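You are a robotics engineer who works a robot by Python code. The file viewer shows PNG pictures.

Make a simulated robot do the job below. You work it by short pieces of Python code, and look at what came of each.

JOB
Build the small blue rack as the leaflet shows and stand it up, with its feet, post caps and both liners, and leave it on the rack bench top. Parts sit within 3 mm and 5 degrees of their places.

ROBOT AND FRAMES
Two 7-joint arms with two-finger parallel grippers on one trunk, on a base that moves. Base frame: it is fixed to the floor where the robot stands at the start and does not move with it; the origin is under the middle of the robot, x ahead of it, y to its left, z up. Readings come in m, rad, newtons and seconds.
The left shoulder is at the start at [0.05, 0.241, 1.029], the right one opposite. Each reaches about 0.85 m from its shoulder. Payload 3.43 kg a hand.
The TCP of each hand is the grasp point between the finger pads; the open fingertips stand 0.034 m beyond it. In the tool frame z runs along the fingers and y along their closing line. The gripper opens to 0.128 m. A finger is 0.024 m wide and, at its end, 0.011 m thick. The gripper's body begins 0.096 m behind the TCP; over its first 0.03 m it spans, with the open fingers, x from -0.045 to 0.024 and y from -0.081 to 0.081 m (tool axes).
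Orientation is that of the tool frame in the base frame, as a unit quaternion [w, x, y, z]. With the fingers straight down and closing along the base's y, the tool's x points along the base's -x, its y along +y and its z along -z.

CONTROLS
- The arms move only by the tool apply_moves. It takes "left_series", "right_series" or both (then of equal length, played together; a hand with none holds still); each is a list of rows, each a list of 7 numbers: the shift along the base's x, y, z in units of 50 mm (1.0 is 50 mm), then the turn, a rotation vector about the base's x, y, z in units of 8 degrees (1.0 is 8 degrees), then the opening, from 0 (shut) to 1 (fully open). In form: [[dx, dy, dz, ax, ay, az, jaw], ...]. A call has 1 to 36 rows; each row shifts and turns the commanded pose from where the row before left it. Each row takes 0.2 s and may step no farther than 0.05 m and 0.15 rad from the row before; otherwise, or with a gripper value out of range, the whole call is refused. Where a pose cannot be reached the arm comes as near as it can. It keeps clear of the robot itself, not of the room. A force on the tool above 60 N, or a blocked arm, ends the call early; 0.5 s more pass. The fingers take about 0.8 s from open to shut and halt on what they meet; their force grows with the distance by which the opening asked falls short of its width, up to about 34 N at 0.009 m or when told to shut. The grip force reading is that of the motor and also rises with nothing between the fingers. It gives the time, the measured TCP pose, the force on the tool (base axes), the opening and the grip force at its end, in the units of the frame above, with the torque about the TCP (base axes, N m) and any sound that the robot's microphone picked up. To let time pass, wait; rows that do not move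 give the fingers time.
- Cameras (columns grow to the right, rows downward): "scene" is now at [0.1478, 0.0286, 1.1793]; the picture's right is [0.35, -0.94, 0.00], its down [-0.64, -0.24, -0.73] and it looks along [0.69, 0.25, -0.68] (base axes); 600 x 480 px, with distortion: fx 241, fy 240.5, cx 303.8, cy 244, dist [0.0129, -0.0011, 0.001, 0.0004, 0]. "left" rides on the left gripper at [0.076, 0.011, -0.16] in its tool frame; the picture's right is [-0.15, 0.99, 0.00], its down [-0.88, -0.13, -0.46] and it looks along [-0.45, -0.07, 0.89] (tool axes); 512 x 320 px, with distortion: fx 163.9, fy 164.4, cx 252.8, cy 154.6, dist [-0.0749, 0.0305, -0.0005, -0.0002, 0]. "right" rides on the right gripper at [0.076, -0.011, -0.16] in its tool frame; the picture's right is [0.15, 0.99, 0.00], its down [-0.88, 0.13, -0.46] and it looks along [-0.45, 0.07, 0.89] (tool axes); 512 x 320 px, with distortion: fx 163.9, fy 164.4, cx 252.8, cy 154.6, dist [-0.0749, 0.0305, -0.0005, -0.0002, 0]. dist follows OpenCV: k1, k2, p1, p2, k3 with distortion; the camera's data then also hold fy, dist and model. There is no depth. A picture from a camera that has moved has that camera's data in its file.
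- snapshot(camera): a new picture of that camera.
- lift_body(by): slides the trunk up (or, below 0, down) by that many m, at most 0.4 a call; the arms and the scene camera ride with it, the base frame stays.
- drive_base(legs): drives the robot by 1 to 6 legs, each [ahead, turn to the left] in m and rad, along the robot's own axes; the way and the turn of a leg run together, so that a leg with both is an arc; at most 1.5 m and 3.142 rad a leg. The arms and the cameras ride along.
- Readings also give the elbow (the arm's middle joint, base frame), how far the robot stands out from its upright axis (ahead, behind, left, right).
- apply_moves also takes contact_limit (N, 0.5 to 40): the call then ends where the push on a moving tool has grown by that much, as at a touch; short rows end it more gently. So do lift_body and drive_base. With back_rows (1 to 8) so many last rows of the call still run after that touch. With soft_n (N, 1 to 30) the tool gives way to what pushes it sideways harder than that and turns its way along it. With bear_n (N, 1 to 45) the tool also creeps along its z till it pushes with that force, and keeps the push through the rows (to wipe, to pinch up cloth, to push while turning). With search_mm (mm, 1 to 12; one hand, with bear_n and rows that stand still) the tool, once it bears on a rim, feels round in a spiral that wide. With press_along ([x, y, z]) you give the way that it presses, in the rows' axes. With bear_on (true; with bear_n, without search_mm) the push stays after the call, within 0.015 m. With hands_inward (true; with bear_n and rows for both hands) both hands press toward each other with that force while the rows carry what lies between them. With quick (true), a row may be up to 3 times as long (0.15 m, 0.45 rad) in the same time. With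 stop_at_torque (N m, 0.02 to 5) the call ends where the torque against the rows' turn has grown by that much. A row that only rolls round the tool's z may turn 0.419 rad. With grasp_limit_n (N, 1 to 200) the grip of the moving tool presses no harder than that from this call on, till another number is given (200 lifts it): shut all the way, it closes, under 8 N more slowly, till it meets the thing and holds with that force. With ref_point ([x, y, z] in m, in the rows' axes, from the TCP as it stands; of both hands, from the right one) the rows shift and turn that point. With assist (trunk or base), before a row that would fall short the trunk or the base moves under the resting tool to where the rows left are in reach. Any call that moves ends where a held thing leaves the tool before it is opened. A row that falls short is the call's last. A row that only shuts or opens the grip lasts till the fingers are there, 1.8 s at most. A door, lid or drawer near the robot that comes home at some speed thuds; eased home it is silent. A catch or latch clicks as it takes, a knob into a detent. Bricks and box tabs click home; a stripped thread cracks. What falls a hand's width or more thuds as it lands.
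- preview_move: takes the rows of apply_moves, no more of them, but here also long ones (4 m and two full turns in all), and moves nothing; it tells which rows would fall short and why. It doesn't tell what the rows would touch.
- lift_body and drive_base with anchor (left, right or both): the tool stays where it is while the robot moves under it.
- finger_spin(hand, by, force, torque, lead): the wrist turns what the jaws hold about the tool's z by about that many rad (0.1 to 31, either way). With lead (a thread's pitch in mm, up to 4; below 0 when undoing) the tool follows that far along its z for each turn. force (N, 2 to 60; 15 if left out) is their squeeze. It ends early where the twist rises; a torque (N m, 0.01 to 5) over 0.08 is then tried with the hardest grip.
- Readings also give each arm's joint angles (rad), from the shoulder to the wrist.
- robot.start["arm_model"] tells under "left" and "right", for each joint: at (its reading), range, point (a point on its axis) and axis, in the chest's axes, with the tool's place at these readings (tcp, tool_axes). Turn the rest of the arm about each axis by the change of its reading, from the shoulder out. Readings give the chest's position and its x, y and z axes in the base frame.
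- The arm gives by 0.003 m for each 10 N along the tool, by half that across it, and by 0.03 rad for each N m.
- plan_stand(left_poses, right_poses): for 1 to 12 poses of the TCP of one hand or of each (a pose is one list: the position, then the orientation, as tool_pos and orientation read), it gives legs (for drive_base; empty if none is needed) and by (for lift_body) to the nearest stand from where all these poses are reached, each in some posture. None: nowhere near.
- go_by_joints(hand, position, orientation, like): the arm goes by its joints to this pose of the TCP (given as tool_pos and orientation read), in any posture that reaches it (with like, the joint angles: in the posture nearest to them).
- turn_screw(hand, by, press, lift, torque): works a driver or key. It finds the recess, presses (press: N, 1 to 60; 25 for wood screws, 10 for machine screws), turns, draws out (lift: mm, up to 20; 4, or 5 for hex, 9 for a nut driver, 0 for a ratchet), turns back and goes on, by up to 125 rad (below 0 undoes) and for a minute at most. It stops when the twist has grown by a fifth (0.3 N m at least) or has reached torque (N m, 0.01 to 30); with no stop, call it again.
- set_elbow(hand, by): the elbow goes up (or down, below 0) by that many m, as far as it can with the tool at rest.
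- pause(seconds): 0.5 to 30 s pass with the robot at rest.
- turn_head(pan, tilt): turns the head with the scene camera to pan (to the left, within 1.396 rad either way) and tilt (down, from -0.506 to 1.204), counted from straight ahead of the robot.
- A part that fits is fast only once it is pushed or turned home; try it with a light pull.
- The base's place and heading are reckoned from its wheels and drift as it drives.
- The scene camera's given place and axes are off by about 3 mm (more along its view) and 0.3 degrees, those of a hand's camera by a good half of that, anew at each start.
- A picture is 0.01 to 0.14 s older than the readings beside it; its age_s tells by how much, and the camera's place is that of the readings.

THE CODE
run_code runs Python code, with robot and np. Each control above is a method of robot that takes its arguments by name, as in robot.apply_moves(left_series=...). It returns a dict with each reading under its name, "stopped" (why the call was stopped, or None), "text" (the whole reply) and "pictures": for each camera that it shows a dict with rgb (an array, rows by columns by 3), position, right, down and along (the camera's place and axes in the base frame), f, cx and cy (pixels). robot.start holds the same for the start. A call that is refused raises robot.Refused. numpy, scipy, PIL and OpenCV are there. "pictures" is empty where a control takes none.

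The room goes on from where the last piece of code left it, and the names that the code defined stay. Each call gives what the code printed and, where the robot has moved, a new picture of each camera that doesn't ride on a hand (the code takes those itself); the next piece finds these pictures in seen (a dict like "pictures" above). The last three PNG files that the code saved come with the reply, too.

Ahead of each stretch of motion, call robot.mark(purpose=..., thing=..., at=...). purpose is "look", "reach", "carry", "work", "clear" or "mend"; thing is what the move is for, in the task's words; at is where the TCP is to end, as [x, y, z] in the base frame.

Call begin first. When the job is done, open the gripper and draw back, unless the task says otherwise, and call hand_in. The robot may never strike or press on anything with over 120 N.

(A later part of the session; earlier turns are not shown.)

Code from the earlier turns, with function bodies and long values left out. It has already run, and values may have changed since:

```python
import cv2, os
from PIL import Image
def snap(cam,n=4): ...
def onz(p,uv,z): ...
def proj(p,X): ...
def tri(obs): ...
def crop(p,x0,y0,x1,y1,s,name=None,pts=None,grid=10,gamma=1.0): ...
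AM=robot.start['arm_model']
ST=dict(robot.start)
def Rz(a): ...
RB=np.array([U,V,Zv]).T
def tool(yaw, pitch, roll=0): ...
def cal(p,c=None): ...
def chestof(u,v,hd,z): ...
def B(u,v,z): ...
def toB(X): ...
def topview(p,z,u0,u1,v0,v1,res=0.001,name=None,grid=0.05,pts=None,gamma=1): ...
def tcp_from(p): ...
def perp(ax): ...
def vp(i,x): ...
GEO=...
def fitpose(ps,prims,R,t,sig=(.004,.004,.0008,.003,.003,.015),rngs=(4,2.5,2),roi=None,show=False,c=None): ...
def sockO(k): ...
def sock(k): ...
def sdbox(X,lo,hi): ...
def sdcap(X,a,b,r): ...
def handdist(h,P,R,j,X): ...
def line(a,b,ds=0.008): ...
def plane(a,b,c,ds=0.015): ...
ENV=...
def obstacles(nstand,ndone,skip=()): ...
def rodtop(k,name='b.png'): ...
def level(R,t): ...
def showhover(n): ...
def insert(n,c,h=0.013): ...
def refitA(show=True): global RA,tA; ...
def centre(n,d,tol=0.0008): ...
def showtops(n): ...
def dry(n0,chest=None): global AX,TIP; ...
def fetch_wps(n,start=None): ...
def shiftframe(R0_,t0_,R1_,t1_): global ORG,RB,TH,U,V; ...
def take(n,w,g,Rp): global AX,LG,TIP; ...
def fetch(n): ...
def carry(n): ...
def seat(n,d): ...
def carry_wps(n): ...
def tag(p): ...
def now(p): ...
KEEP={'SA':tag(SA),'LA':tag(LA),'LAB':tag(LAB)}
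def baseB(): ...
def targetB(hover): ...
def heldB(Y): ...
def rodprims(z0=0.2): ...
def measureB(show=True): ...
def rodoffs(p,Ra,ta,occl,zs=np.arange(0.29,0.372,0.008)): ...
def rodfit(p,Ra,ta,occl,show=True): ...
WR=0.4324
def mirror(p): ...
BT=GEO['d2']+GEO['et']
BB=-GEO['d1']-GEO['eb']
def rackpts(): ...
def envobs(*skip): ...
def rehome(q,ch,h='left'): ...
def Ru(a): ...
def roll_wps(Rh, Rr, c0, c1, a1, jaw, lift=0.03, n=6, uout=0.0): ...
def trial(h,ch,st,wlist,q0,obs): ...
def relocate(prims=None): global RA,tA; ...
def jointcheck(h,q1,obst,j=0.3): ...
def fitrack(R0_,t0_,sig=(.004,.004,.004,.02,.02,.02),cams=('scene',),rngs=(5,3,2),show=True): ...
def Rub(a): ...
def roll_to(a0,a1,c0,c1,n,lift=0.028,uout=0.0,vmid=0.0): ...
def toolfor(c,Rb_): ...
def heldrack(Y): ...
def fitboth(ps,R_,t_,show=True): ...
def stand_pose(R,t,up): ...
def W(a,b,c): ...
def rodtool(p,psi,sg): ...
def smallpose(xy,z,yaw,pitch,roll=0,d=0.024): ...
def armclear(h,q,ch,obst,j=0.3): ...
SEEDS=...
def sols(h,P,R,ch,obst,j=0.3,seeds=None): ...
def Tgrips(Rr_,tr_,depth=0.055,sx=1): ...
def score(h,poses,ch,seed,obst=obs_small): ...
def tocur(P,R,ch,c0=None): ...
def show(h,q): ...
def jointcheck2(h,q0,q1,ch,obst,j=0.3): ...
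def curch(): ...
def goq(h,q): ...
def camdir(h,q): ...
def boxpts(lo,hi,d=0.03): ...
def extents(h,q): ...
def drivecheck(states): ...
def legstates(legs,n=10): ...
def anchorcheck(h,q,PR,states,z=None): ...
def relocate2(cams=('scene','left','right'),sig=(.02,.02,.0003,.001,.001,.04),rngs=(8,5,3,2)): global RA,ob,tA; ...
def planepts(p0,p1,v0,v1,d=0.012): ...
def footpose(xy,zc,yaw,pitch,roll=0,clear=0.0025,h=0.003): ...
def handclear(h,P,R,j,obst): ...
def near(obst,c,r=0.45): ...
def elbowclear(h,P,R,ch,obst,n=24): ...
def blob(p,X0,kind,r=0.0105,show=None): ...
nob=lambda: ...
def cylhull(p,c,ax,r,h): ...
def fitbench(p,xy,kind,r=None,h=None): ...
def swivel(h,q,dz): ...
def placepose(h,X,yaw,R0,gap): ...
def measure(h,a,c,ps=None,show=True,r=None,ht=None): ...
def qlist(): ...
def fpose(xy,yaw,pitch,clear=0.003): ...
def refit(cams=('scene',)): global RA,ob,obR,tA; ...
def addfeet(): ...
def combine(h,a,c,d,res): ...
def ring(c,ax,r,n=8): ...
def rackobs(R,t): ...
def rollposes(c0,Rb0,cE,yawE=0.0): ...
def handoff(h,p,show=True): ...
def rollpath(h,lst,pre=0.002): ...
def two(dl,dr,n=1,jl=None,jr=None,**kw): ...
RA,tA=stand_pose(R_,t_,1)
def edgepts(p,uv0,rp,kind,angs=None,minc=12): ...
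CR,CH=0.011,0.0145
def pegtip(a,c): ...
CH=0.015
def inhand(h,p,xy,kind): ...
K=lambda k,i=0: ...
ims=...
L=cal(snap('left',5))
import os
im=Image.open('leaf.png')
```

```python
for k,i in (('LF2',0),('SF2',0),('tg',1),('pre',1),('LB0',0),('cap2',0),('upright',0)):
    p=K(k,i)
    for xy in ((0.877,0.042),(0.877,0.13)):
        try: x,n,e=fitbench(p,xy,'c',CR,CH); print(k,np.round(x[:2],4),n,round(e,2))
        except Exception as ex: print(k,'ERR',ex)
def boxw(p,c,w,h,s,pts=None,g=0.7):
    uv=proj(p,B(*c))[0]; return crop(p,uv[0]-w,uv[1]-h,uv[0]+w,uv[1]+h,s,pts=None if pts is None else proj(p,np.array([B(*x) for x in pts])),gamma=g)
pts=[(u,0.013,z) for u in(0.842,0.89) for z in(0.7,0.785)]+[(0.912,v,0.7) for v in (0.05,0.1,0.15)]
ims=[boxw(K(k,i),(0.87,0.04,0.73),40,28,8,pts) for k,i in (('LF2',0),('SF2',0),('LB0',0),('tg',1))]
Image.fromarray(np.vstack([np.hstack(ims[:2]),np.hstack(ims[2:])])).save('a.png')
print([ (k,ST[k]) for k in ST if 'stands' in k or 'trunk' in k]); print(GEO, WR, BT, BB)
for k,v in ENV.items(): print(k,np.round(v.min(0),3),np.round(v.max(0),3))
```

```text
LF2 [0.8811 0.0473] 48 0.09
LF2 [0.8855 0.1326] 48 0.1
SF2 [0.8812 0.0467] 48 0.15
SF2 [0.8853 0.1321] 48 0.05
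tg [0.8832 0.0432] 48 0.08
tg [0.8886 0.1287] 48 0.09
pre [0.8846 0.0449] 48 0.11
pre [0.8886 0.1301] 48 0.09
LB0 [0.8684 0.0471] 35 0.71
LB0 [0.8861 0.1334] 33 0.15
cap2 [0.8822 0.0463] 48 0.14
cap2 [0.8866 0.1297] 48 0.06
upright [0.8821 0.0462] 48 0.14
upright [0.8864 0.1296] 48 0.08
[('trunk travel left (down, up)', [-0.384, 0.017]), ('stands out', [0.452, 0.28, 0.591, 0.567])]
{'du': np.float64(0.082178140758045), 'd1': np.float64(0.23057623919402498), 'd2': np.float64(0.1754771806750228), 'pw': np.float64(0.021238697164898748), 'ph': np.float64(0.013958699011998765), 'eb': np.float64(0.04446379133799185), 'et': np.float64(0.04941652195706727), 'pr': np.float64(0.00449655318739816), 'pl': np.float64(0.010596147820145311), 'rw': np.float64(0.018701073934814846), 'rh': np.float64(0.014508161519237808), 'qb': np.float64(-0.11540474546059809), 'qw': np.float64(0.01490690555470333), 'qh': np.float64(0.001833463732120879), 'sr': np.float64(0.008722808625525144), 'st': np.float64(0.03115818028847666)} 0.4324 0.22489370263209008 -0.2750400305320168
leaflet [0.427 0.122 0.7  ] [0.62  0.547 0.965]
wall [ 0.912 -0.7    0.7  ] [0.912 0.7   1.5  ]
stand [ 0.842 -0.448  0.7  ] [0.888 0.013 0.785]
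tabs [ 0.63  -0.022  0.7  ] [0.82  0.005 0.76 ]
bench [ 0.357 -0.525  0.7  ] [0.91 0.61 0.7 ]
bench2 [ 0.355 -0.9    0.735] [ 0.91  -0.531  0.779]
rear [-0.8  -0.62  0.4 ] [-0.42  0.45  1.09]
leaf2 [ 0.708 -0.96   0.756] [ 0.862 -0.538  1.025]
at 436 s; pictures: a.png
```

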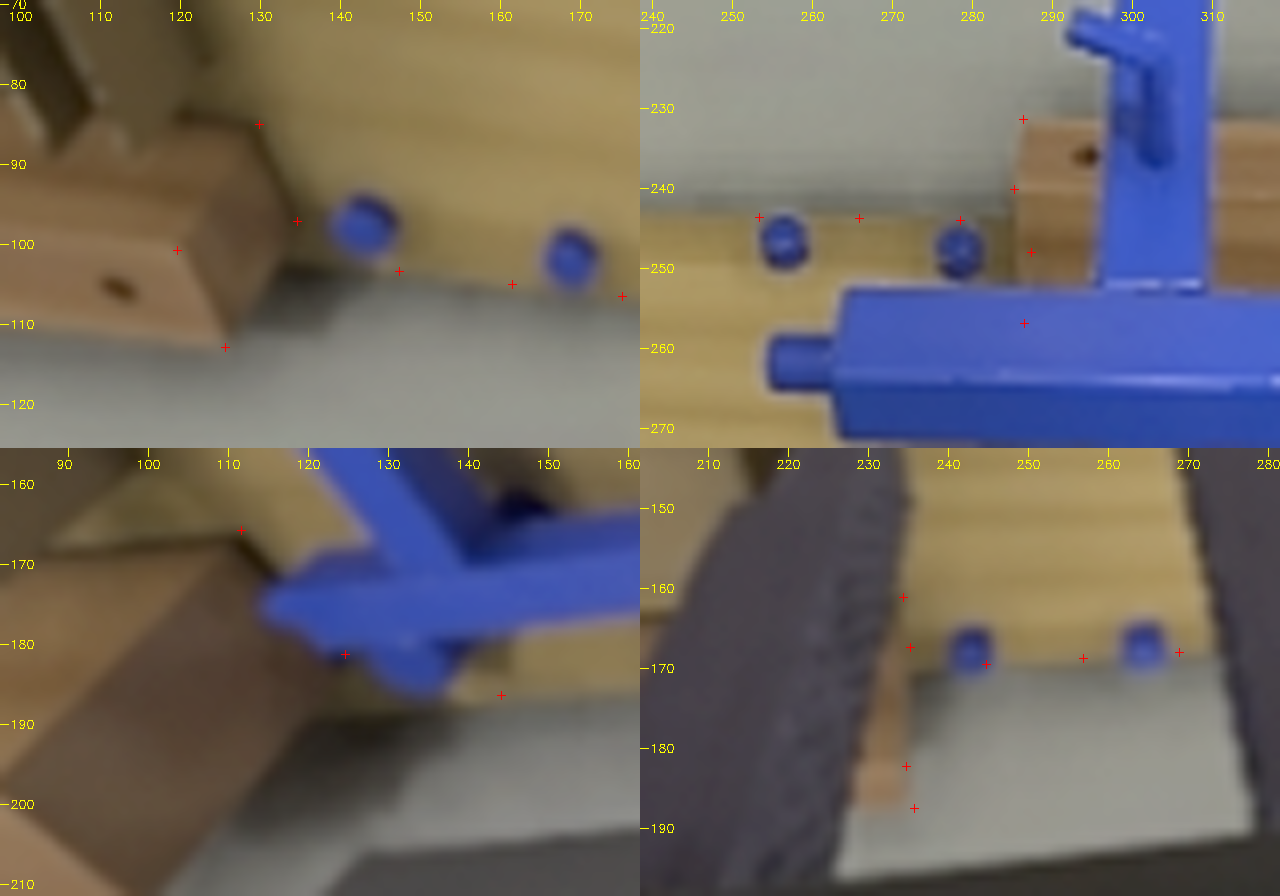

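```python
crop(K('rear2'),0,0,512,320,2.2,'a.png',grid=50,gamma=0.7)
Image.fromarray(np.hstack([crop(K('rear1'),0,0,600,480,1.3,grid=50,gamma=0.8),crop(K('aisle'),0,0,600,480,1.3,grid=50,gamma=0.8)])).save('b.png')
ims=[topview(K(k),0.0,-1.0,0.7,-1.2,0.7,res=0.004,grid=0.2,gamma=0.7) for k in('rear2','rear1','aisle')]
Image.fromarray(np.hstack(ims)).save('c.png')
print(robot.start['text'][:1500])
```

```text
time_s: 0.0
left_tool_pos: [0.4153, 0.1498, 1.1633]
left_orientation: [0.0, -0.001, 1.0, 0.0]
left_ft_force: [-0.6, 0.1, -0.5]
left_ft_torque: [0.02, 0.02, -0.02]
left_gripper_width: 0.1279
left_finger_force: 0.1
left_joint angles: [2.485, 0.398, -1.791, 1.192, 2.321, -2.011, 0.873]
left_elbow: [0.2331, 0.3427, 1.2598]
right_tool_pos: [0.3506, -0.1288, 1.1759]
right_orientation: [0.0, 0.0, 1.0, 0.0]
right_ft_force: [0.5, 0.5, -0.2]
right_ft_torque: [0.05, 0.0, 0.04]
right_gripper_width: 0.1281
right_finger_force: 0.0
right_joint angles: [2.569, 0.433, -1.714, 1.36, -0.705, 2.011, -2.08]
right_elbow: [0.2107, -0.3533, 1.2735]
trunk travel left (down, up): [-0.2, 0.201]
robot x, y, heading: [0.0011, 0.0007, -0.002]
stands out: [0.462, 0.28, 0.413, 0.42]
chest position: [0.0, -0.0008, 1.0277]
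chest axes: [[1.0, 0.0, 0.0], [0.0, 1.0, 0.0], [0.0, 0.0, 1.0]]
head pan, tilt: [0.353, 0.752]
at 436 s; pictures: a.png, b.png, c.png
```

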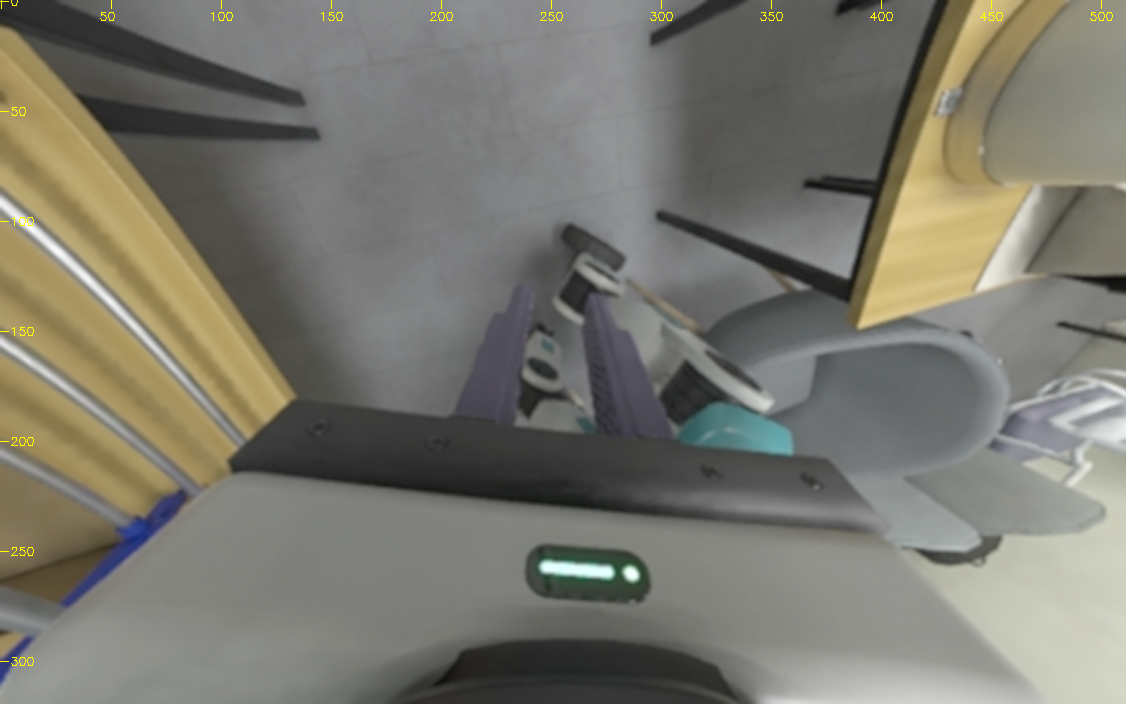

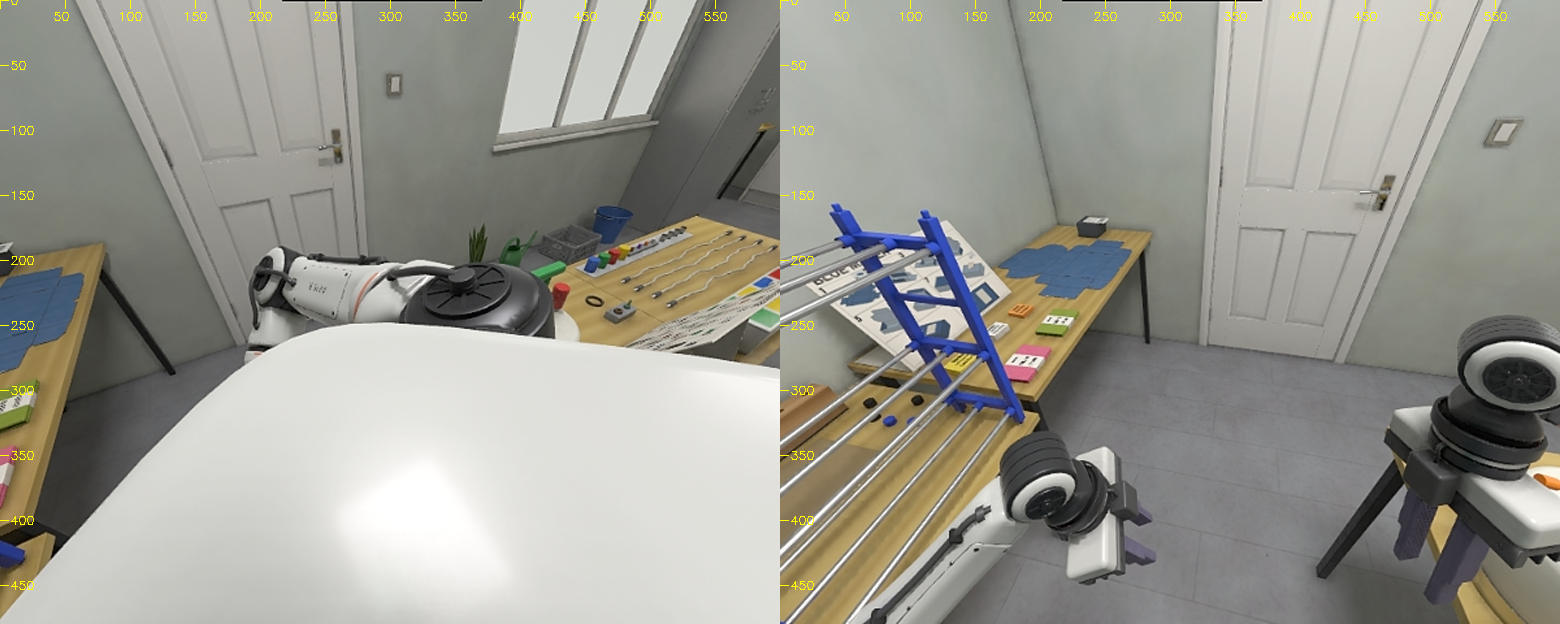

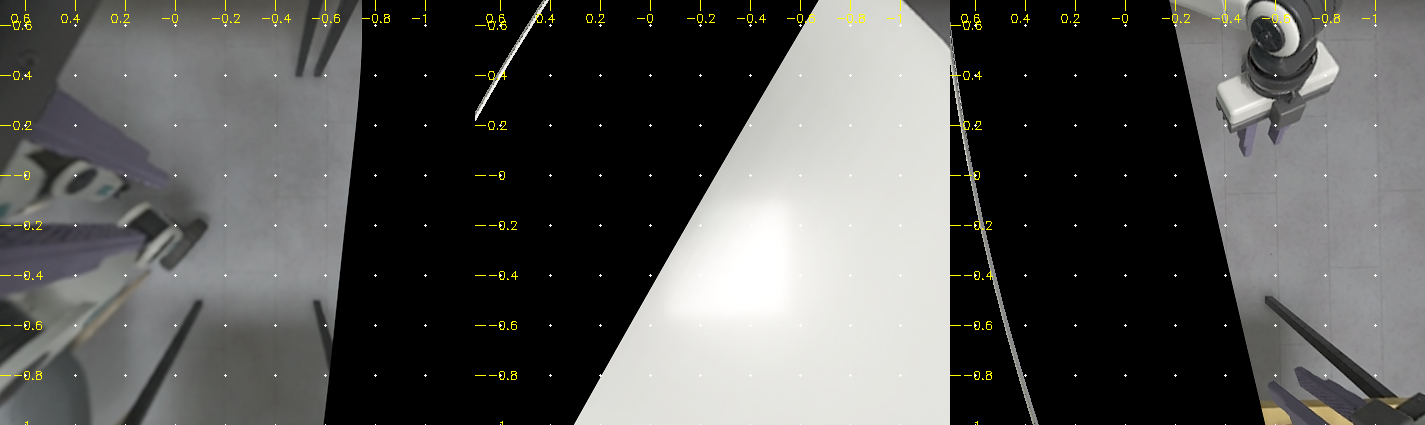

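```python
LN=dict(L=0.34,W=0.188,t=0.003,h=0.06)
def liner_edges(g=LN):
    # liner frame: origin at the outer bottom edge of the tab, middle; +y toward the tab's outside, sheet along -y; z up
    L,w,t,h=g['L'],g['W']/2,g['t'],g['h']
    E=[((-w,-t,t),(-w,-L,t)),((w,-t,t),(w,-L,t)),((-w,-L,t),(w,-L,t)),((-w,-t,t),(w,-t,t)),
       ((-w,-t,t),(-w,-t,h)),((w,-t,t),(w,-t,h)),((-w,-t,h),(w,-t,h)),((-w,0,h),(w,0,h)),((-w,0,0),(-w,0,h)),((w,0,0),(w,0,h)),((-w,0,0),(w,0,0))]
    return np.array(E,float)
def lpose(u,v,z,yaw): return RB@Rz(yaw),B(u,v,z)
def wire(p,poses,box,s,g=LN,gamma=0.7,n=14):
    x0,y0,x1,y1=[int(x) for x in box]; x0=max(x0,0); y0=max(y0,0); c=crop(p,x0,y0,x1,y1,s,gamma=gamma,grid=20)
    for (R,t),col in zip(poses,((255,0,0),(0,255,0),(0,255,255))):
        for a,b in liner_edges(g):
            m=max(2,int(np.linalg.norm(b-a)/0.02)+1)
            for u,v in proj(p,(a+np.linspace(0,1,m)[:,None]*(b-a))@R.T+t):
                if abs(u)<3000: cv2.circle(c,(int(round((u-x0+.5)*s-.5)),int(round((v-y0+.5)*s-.5))),1,col,-1)
    return c
def autobox(p,X,m=10):
    uv=proj(p,X); return (uv[:,0].min()-m,uv[:,1].min()-m,uv[:,0].max()+m,uv[:,1].max()+m)
def hcat(ims): H=max(i.shape[0] for i in ims); return np.hstack([cv2.copyMakeBorder(i,0,H-i.shape[0],0,4,0) for i in ims])
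def vcat(ims): H=max(i.shape[1] for i in ims); return np.vstack([cv2.copyMakeBorder(i,0,4,0,H-i.shape[1],0) for i in ims])
LU=lpose(0.721,-0.021,0.703,0); LL=lpose(0.721,0.006,0.700,0)
Xa=np.array([B(u,v,z) for u in(0.627,0.815) for v in(-0.362,0.006) for z in(0.7,0.76)])
Xt=np.array([B(u,v,z) for u in(0.627,0.815) for v in(-0.04,0.006) for z in(0.7,0.76)])
Image.fromarray(wire(K('liner1'),[LU,LL],autobox(K('liner1'),Xa),7)).save('a.png')
Image.fromarray(hcat([wire(K(k),[LU,LL],autobox(K(k),Xt),9) for k in('LAB','SF')])).save('b.png')
Image.fromarray(hcat([wire(K(k),[LU,LL],autobox(K(k),Xt),7) for k in('LB0','LF')])).save('c.png')
```

```text
at 436 s; pictures: a.png, b.png, c.png
```

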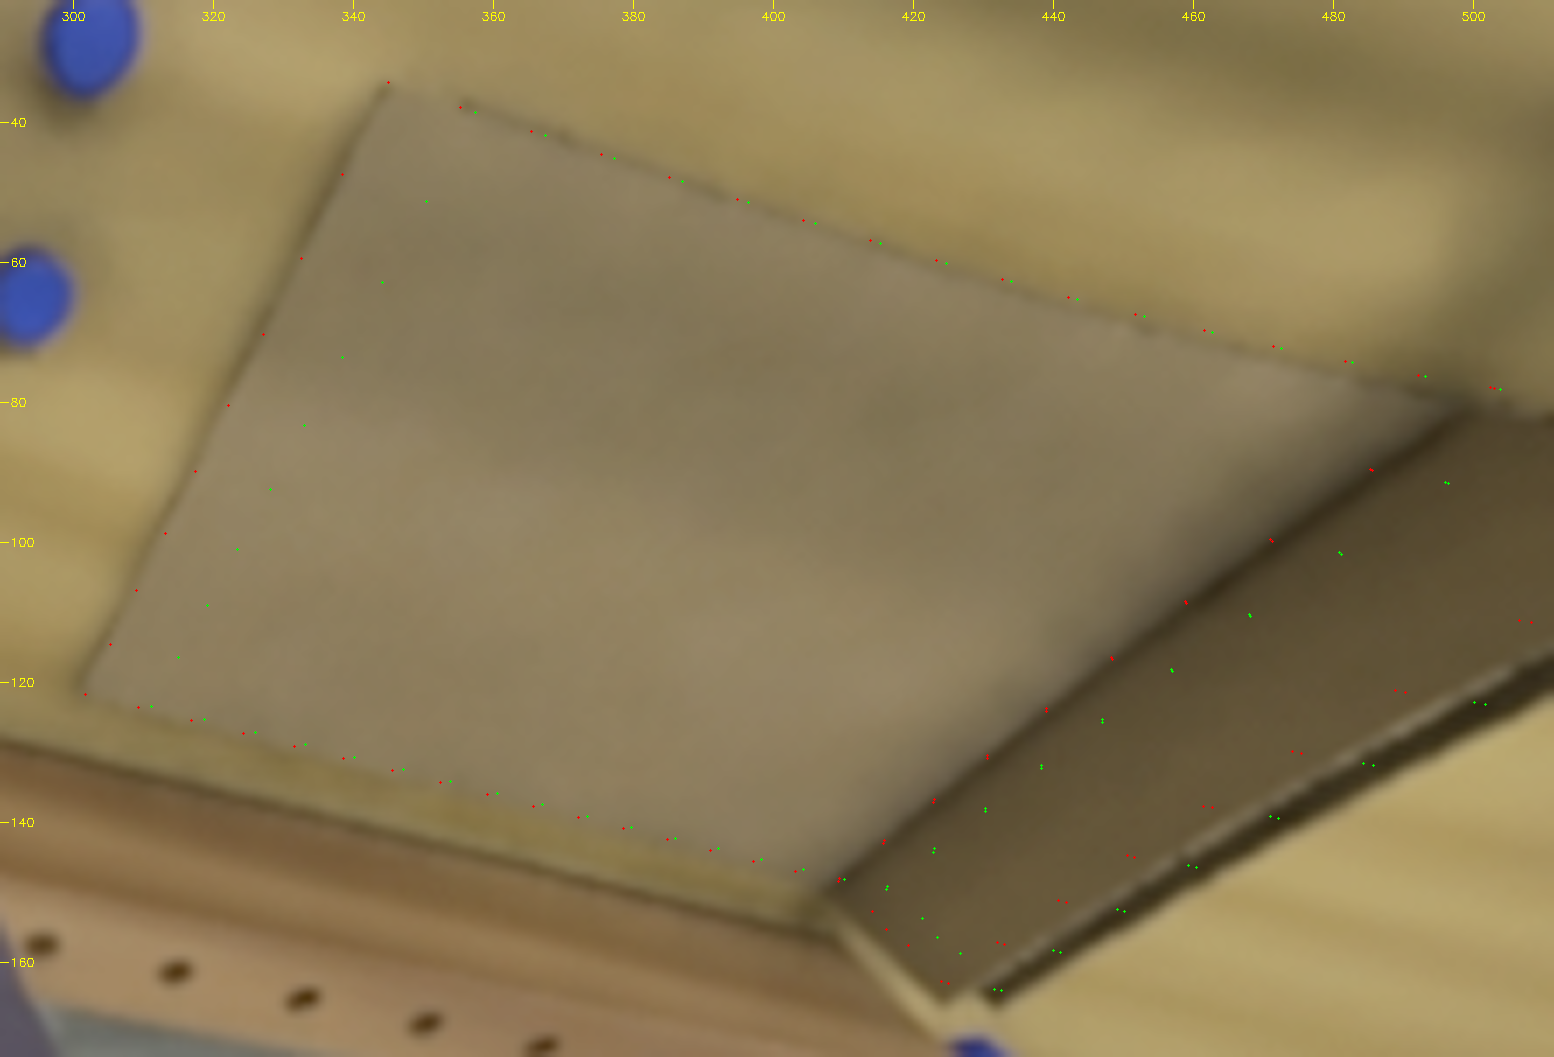

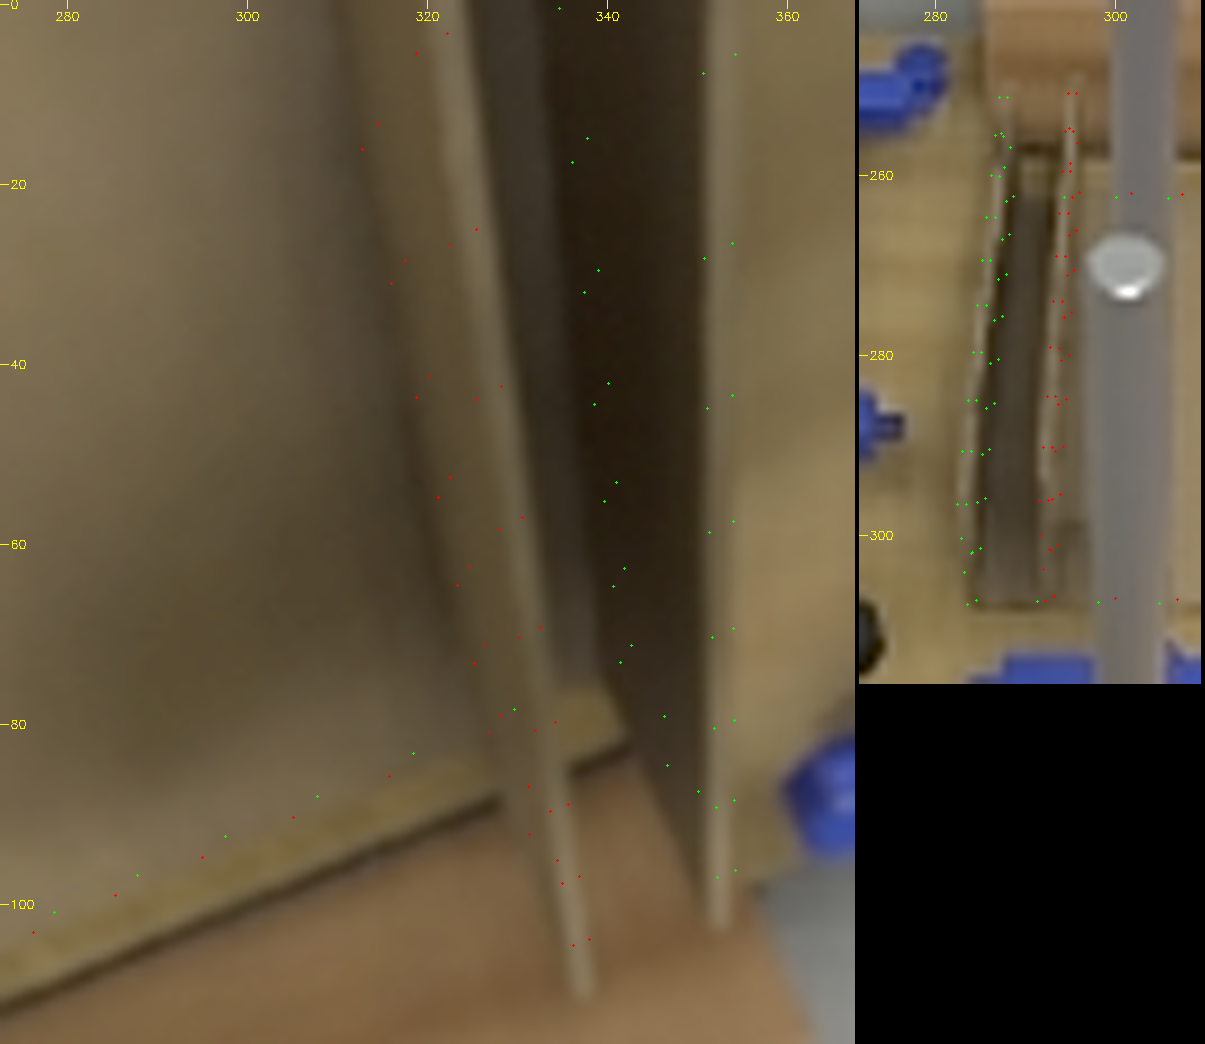

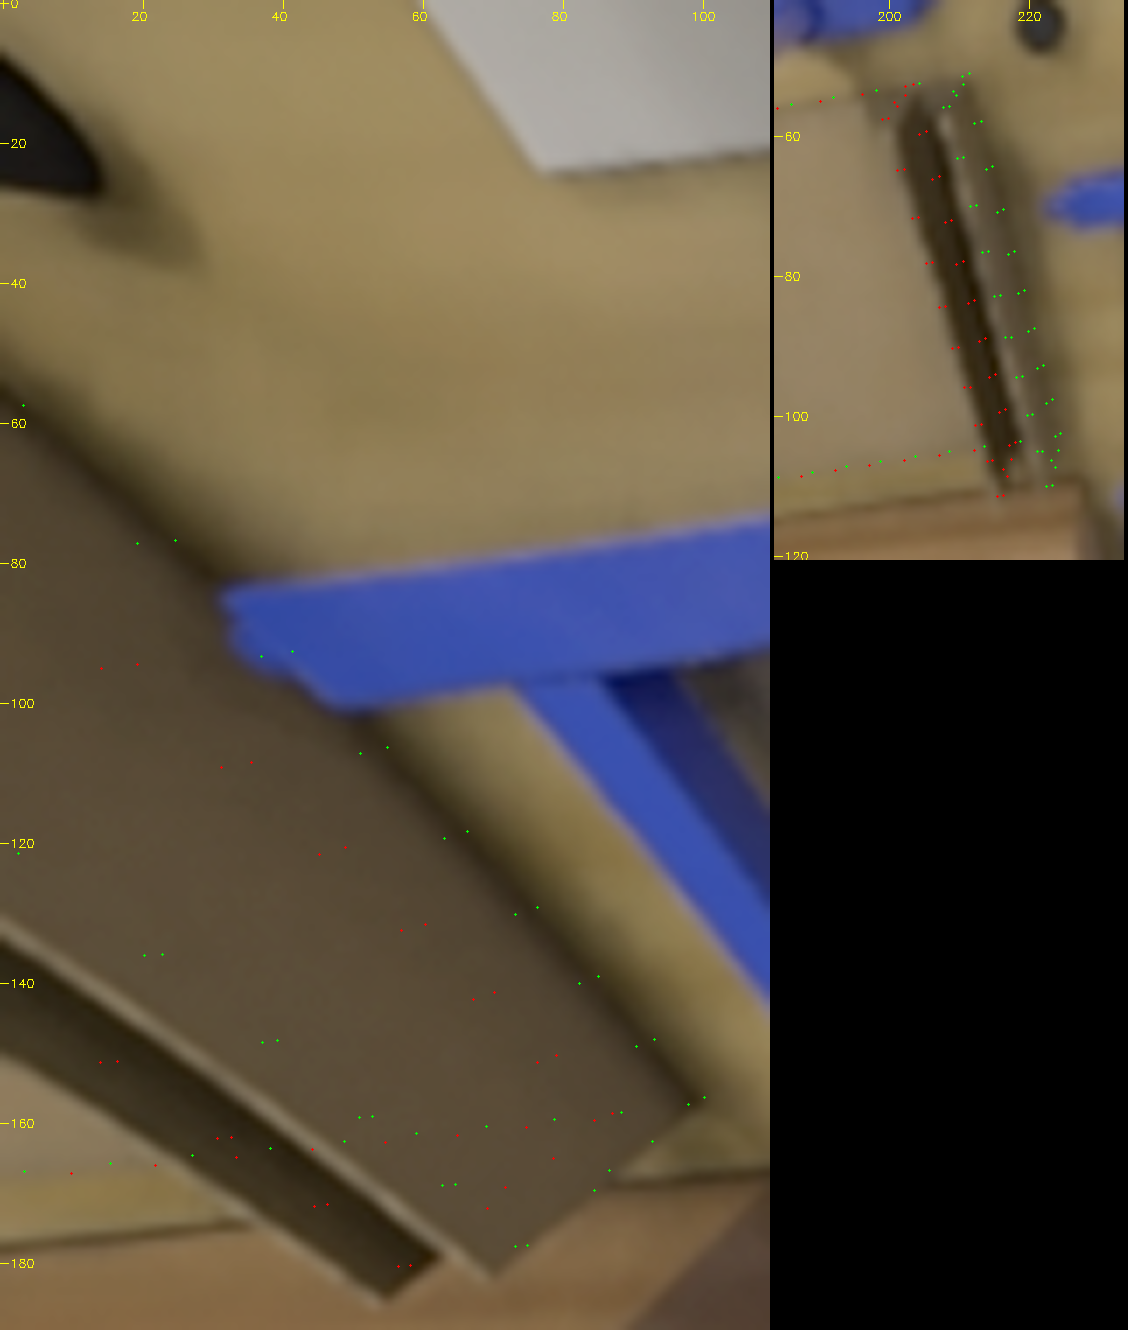

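```python
for nm,o in (('upper',[('liner1',(425,166)),('LAB',(337,110)),('LB0',(54,186)),('SF',(295.7,249))]),('lower',[('liner1',(432,167)),('LAB',(352,102.5)),('LB0',(69.5,182.5)),('SF',(288.5,249.5))])):
    X,e=tri([(K(k),np.array(uv)) for k,uv in o]); print(nm,np.round(toB(X),4),e)
p=K('liner1'); print(np.round(toB(onz(p,[(345,35),(301.5,121),(407,150.5),(499,81)],0.706)),4))
LN=dict(L=0.338,W=0.19,t=0.003,h=0.068)
LU=lpose(0.7215,-0.022,0.703,0); LL=lpose(0.7215,0.004,0.700,0)
Image.fromarray(hcat([wire(K(k),[LU,LL],autobox(K(k),Xt),s,g=LN) for k,s in(('LAB',8),('SF',14))])).save('b.png')
Image.fromarray(hcat([wire(K(k),[LU,LL],autobox(K(k),Xa),s,g=LN) for k,s in(('SA',6),('LA',6))])).save('c.png')
```

```text
upper [ 0.8189 -0.0245  0.7708] [array([-0.3, -0.1]), array([ 0.4, -0.5]), array([-0.6, -0.5]), array([ 0.1, -0.5])]
lower [0.8184 0.0006 0.7677] [array([-0.1, -0.4]), array([ 0.3, -0.3]), array([-0.1, -0.1]), array([ 0.1, -0.4])]
[[ 0.6279 -0.3604  0.706 ]
 [ 0.8132 -0.3622  0.706 ]
 [ 0.823  -0.0235  0.706 ]
 [ 0.6319 -0.0232  0.706 ]]
at 436 s; pictures: b.png, c.png
```

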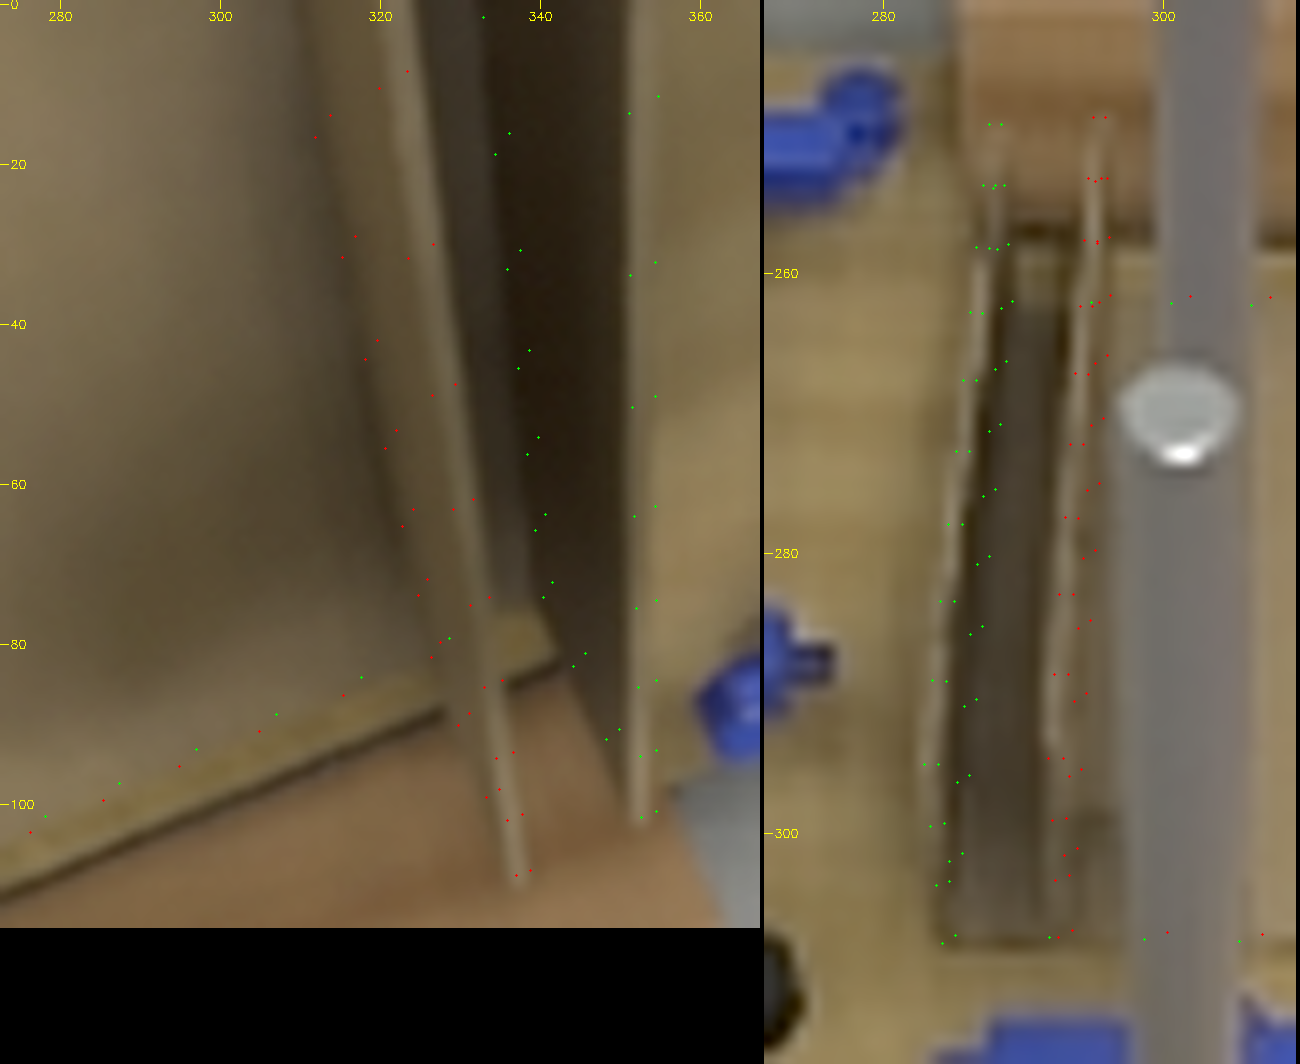

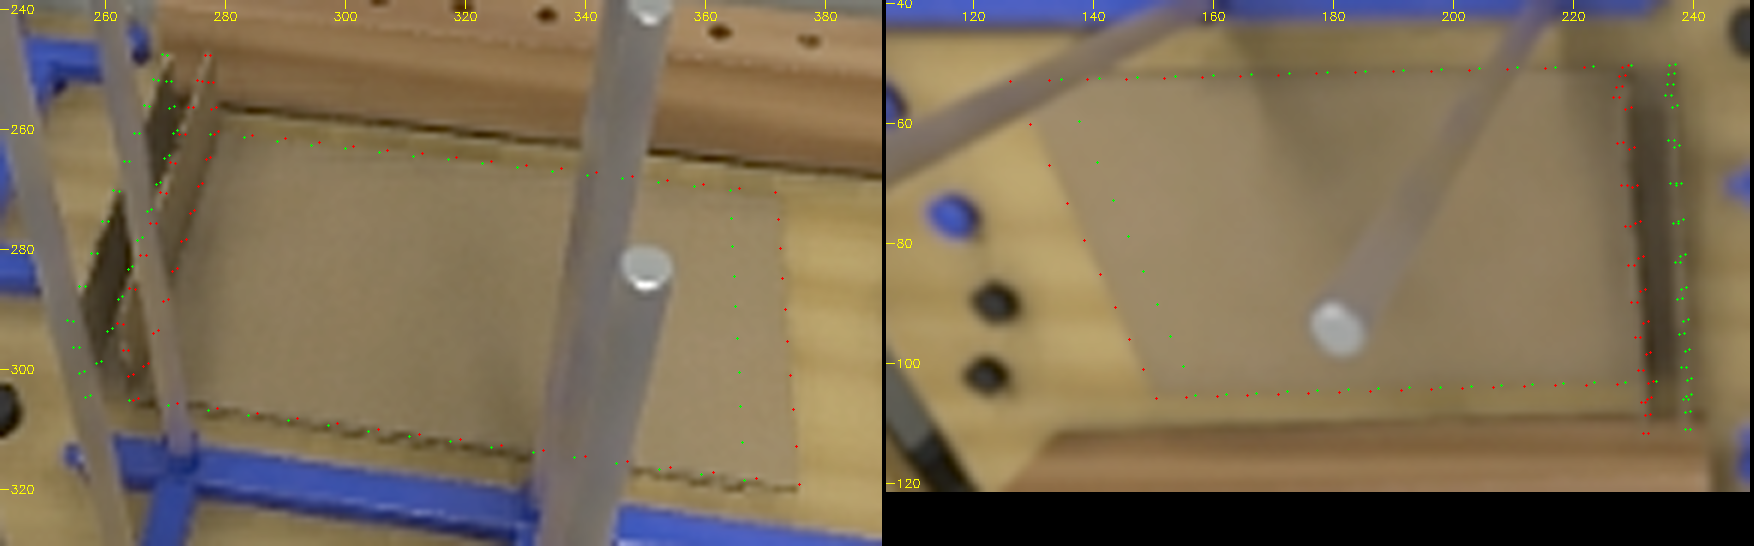

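```python
LN=dict(L=0.338,W=0.187,t=0.0028,h=0.068)
ENV['tabs']=np.vstack([planepts((0.628,z),(0.817,z),v,v,0.01) for v in(-0.024,0.001) for z in(0.71,0.73,0.75,0.771)])
ENV['stand']=np.vstack([boxpts(np.array([0.842,-0.448,0.7]),np.array([0.89,0.0125,0.785]),0.02),boxpts(np.array([0.842,0.0,0.7]),np.array([0.89,0.0125,0.785]),0.004)])
ENV['wall']=np.vstack([ENV['wall'],np.array([[0.912,v,z] for v in np.arange(-0.05,0.25,0.006) for z in np.arange(0.7,0.9,0.006)])])
ob={**envobs(),**rackobs(RA,tA)}
C3=(0.8815,0.0465); C4=(0.886,0.131)
obn={k:v for k,v in ob.items() if k not in('bench','rear','bench2','leaf2')}
for nm,xy in(('C3',C3),('C4',C4)):
    for pitch in(55,60,65,70):
        print(nm,pitch,[(yaw,)+handclear('left',*fpose(xy,yaw,pitch,0.0035),0.25,near(obn,np.array([*xy,0.8])))[:3] for yaw in(-40,-30,-20,-10,0,10)])
print(AM['left']['range'],SEEDS)
```

```text
C3 55 [(-40, 1, 'wall', 'fing'), (-30, 2, 'stand', 'fing'), (-20, -1, 'stand', 'fing'), (-10, -2, 'stand', 'fing'), (0, -3, 'stand', 'fing'), (10, -10, 'stand', 'fing')]
C3 60 [(-40, -2, 'wall', 'body'), (-30, 0, 'stand', 'fing'), (-20, -1, 'stand', 'fing'), (-10, -2, 'stand', 'fing'), (0, -3, 'stand', 'fing'), (10, -9, 'stand', 'fing')]
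C3 65 [(-40, -8, 'wall', 'body'), (-30, 0, 'stand', 'fing'), (-20, -2, 'stand', 'fing'), (-10, -3, 'stand', 'fing'), (0, -3, 'stand', 'fing'), (10, -8, 'stand', 'fing')]
C3 70 [(-40, -14, 'wall', 'body'), (-30, -8, 'wall', 'body'), (-20, -2, 'stand', 'fing'), (-10, -3, 'stand', 'fing'), (0, -3, 'stand', 'fing'), (10, -7, 'stand', 'fing')]
C4 55 [(-40, -2, 'wall', 'fing'), (-30, 1, 'wall', 'fing'), (-20, 2, 'wall', 'fing'), (-10, 5, 'wall', 'fing'), (0, 9, 'wall', 'fing'), (10, 5, 'wall', 'fing')]
C4 60 [(-40, -5, 'wall', 'body'), (-30, 1, 'wall', 'fing'), (-20, 2, 'wall', 'fing'), (-10, 5, 'wall', 'fing'), (0, 9, 'wall', 'fing'), (10, 5, 'wall', 'fing')]
C4 65 [(-40, -10, 'wall', 'body'), (-30, -3, 'wall', 'body'), (-20, 2, 'wall', 'fing'), (-10, 4, 'wall', 'fing'), (0, 8, 'wall', 'fing'), (10, 4, 'wall', 'fing')]
C4 70 [(-40, -17, 'wall', 'body'), (-30, -10, 'wall', 'body'), (-20, -2, 'wall', 'body'), (-10, 4, 'wall', 'fing'), (0, 8, 'wall', 'fing'), (10, 4, 'wall', 'fing')]
[[-1.15192, 2.96706], [-0.40143, 2.56563], [-2.56563, 2.56563], [0.03491, 2.51327], [-2.86234, 2.86234], [-2.00713, 2.00713], [-3.00197, 3.00197]] [array([ 0.8,  0.5, -1. ,  1.5,  0. ,  0. ,  0. ]), array([ 1.3,  0.9, -1.5,  1.5,  1. , -1. ,  0.5]), array([ 1.3,  0.9, -1.5,  1.5, -1. ,  1. , -0.5]), array([ 1.3,  0.9, -1.5,  1.5,  1. ,  1. , -0.5]), array([ 1.3,  0.9, -1.5,  1.5, -1. , -1. ,  0.5])]
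at 436 s; pictures: none, as the robot has not moved
```

```python
def toolview(p,xpl=0.012,res=0.00015):
    P,R=tcp_from(p); ys=np.arange(-0.06,0.06,res); zs=np.arange(0.045,-0.09,-res); zz,yy=np.meshgrid(zs,ys,indexing='ij')
    X=P+np.stack([np.full_like(zz,xpl),yy,zz],-1)@R.T; m=proj(p,X.reshape(-1,3)).reshape(zz.shape+(2,)).astype(np.float32)
    c=cv2.remap(p['rgb'],m[...,0],m[...,1],cv2.INTER_CUBIC); c=(255*(c/255.)**0.6).astype(np.uint8).copy()
    for z in np.arange(-0.08,0.041,0.01):
        cv2.putText(c,'%d'%round(z*1000),(2,int((0.045-z)/res)+4),0,.4,(255,255,0),1)
        for y in np.arange(-0.05,0.051,0.01): cv2.circle(c,(int((y+0.06)/res),int((0.045-z)/res)),1,(255,0,0),-1)
    for y in np.arange(-0.05,0.051,0.01): cv2.putText(c,'%d'%round(y*1000),(int((y+0.06)/res)-8,12),0,.4,(255,255,0),1)
    return c
Rr_=cal(snap('right',6)); Ll_=cal(snap('left',6))
Image.fromarray(hcat([toolview(Ll_),toolview(Rr_)])).save('a.png'); print(ST['left_gripper_width'],ST['right_gripper_width'])
```

```text
0.0357 0.0355
at 436 s; pictures: a.png
```

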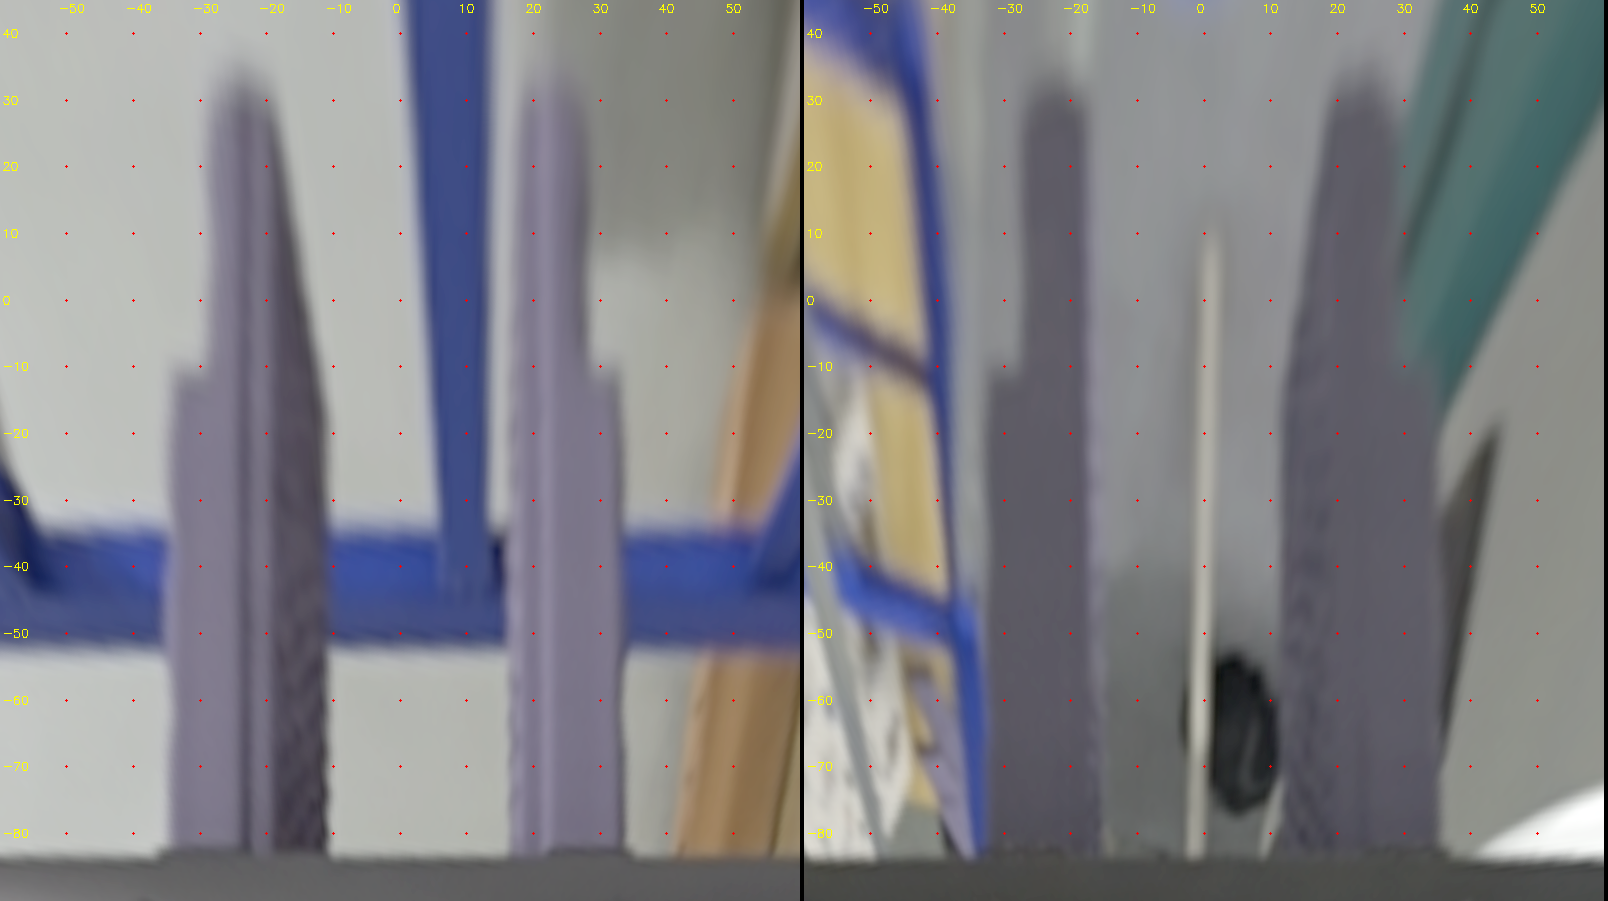

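```python
def handdist(h,P,R,j,X):
    Y=(X-P)@R; w=j*0.064; Ya=Y.copy(); Ya[:,1]=abs(Y[:,1]); cy=0.011 if h=='left' else -0.011
    return {'fing':min(sdbox(Ya,[-.012,w,-0.01],[.012,w+.011,.034]).min(),sdbox(Ya,[-.013,w,-.096],[.013,w+.0175,-.009]).min()),
      'body':sdbox(Y,[-.045,-.081,-.135],[.024,.081,-.096]).min(),'wrist':min(sdcap(Y,np.array([0,0,-.165]),np.array([0,0,-.2]),.045).min(),(np.linalg.norm(Y-[0,0,-.236],axis=1)-.065).min()),
      'cam':sdbox(Y,[.04,cy-.022,-.195],[.105,cy+.022,-.145]).min()}
for nm,xy in(('C3',C3),):
    for pitch in(50,55,60,65):
        print(nm,pitch,[(yaw,)+handclear('left',*fpose(xy,yaw,pitch,0.0035),0.23,near(obn,np.array([*xy,0.8])))[:3] for yaw in(-35,-30,-25,-20,-10,0)])
obs2={k:v for k,v in ob.items() if k not in('rear','bench2','leaf2')}
STD=(0.02,0.05,-60); chS=chestof(*STD,1.2)
for nm,(P,R) in (('C3',fpose(C3,-25,60,0.0035)),('C4',fpose(C4,0,60,0.0035)),('tab0',(B(0.722,-0.024,0.775),tool(0,90,0))),('tab180',(B(0.722,-0.024,0.775),tool(0,90,180)))):
    print(nm); [print('  ',s) for s in sols('left',P,R,chS,obs2,0.23 if nm[0]=='C' else 0.1)]
```

```text
C3 50 [(-35, 3, 'wall', 'fing'), (-30, 4, 'stand', 'fing'), (-25, 5, 'stand', 'fing'), (-20, 5, 'stand', 'fing'), (-10, 4, 'stand', 'fing'), (0, 2, 'stand', 'fing')]
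C3 55 [(-35, 2, 'wall', 'fing'), (-30, 4, 'stand', 'fing'), (-25, 4, 'stand', 'fing'), (-20, 5, 'stand', 'fing'), (-10, 4, 'stand', 'fing'), (0, 2, 'stand', 'fing')]
C3 60 [(-35, 0, 'wall', 'body'), (-30, 3, 'stand', 'fing'), (-25, 3, 'stand', 'fing'), (-20, 4, 'stand', 'fing'), (-10, 3, 'stand', 'fing'), (0, 2, 'stand', 'fing')]
C3 65 [(-35, -5, 'wall', 'body'), (-30, 0, 'wall', 'body'), (-25, 3, 'wall', 'body'), (-20, 4, 'stand', 'fing'), (-10, 3, 'stand', 'fing'), (0, 2, 'stand', 'fing')]
C3
   ([0.24, 1.12, -0.43, 0.84, 1.26, -0.65, 0.13], 0.8, (3, 'stand', 'fing'))
   ([0.69, 1.26, -1.35, 0.84, 1.73, -0.43, 0.16], 0.8, (3, 'stand', 'fing'))
   ([0.81, 1.26, -1.54, 0.84, -1.32, 0.39, -3.0], 0.0, (3, 'stand', 'fing'))
   ([0.86, 1.26, -1.62, 0.84, 1.87, -0.37, 0.13], 0.8, (3, 'stand', 'fing'))
   ([0.2, 1.05, -0.23, 0.84, 1.14, -0.71, 0.08], 0.8, (3, 'leaflet', 'fore'))
C4
   ([0.25, 1.27, -0.75, 0.9, 1.18, -0.59, 0.84], 0.87, (9, 'wall', 'fing'))
   ([0.79, 1.33, -1.61, 0.9, 1.43, -0.44, 0.93], 0.87, (9, 'wall', 'fing'))
   ([0.98, 1.32, -1.88, 0.9, -1.63, 0.39, -2.2], 0.69, (9, 'wall', 'fing'))
   ([0.93, 1.33, -1.8, 0.9, 1.49, -0.4, 0.93], 0.76, (9, 'wall', 'fing'))
   ([0.53, 1.32, -1.21, 0.9, 1.32, -0.5, 0.9], 0.87, (9, 'wall', 'fing'))
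tab0
   ([0.53, 1.17, -0.72, 1.19, 1.3, -1.31, 0.94], 0.7, (6, 'tabs', 'fing'))
   ([1.05, 1.26, -1.51, 1.19, 1.59, -1.11, 0.97], 0.9, (6, 'tabs', 'fing'))
   ([1.2, 1.26, -1.72, 1.19, -1.49, 1.06, -2.17], 0.83, (6, 'tabs', 'fing'))
   ([1.59, 1.2, -2.31, 1.19, -1.25, 0.92, -2.21], 0.26, (6, 'tabs', 'fing'))
   ([0.34, 0.67, 0.25, 1.19, 0.52, -1.73, 0.62], 0.28, (3, 'leaflet', 'fore'))
tab180
   ([1.08, 1.26, -1.55, 1.19, -1.54, 1.1, 0.97], 0.91, (6, 'tabs', 'fing'))
   ([1.04, 1.26, -1.5, 1.19, 1.58, -1.11, -2.17], 0.83, (6, 'tabs', 'fing'))
   ([1.24, 1.26, -1.77, 1.19, -1.47, 1.05, 0.97], 0.79, (6, 'tabs', 'fing'))
   ([1.73, 1.13, -2.57, 1.19, -1.09, 0.83, 0.89], 0.0, (6, 'tabs', 'fing'))
   ([1.47, 1.23, -2.12, 1.19, -1.34, 0.97, 0.95], 0.45, (6, 'tabs', 'fing'))
at 436 s; pictures: none, as the robot has not moved
```

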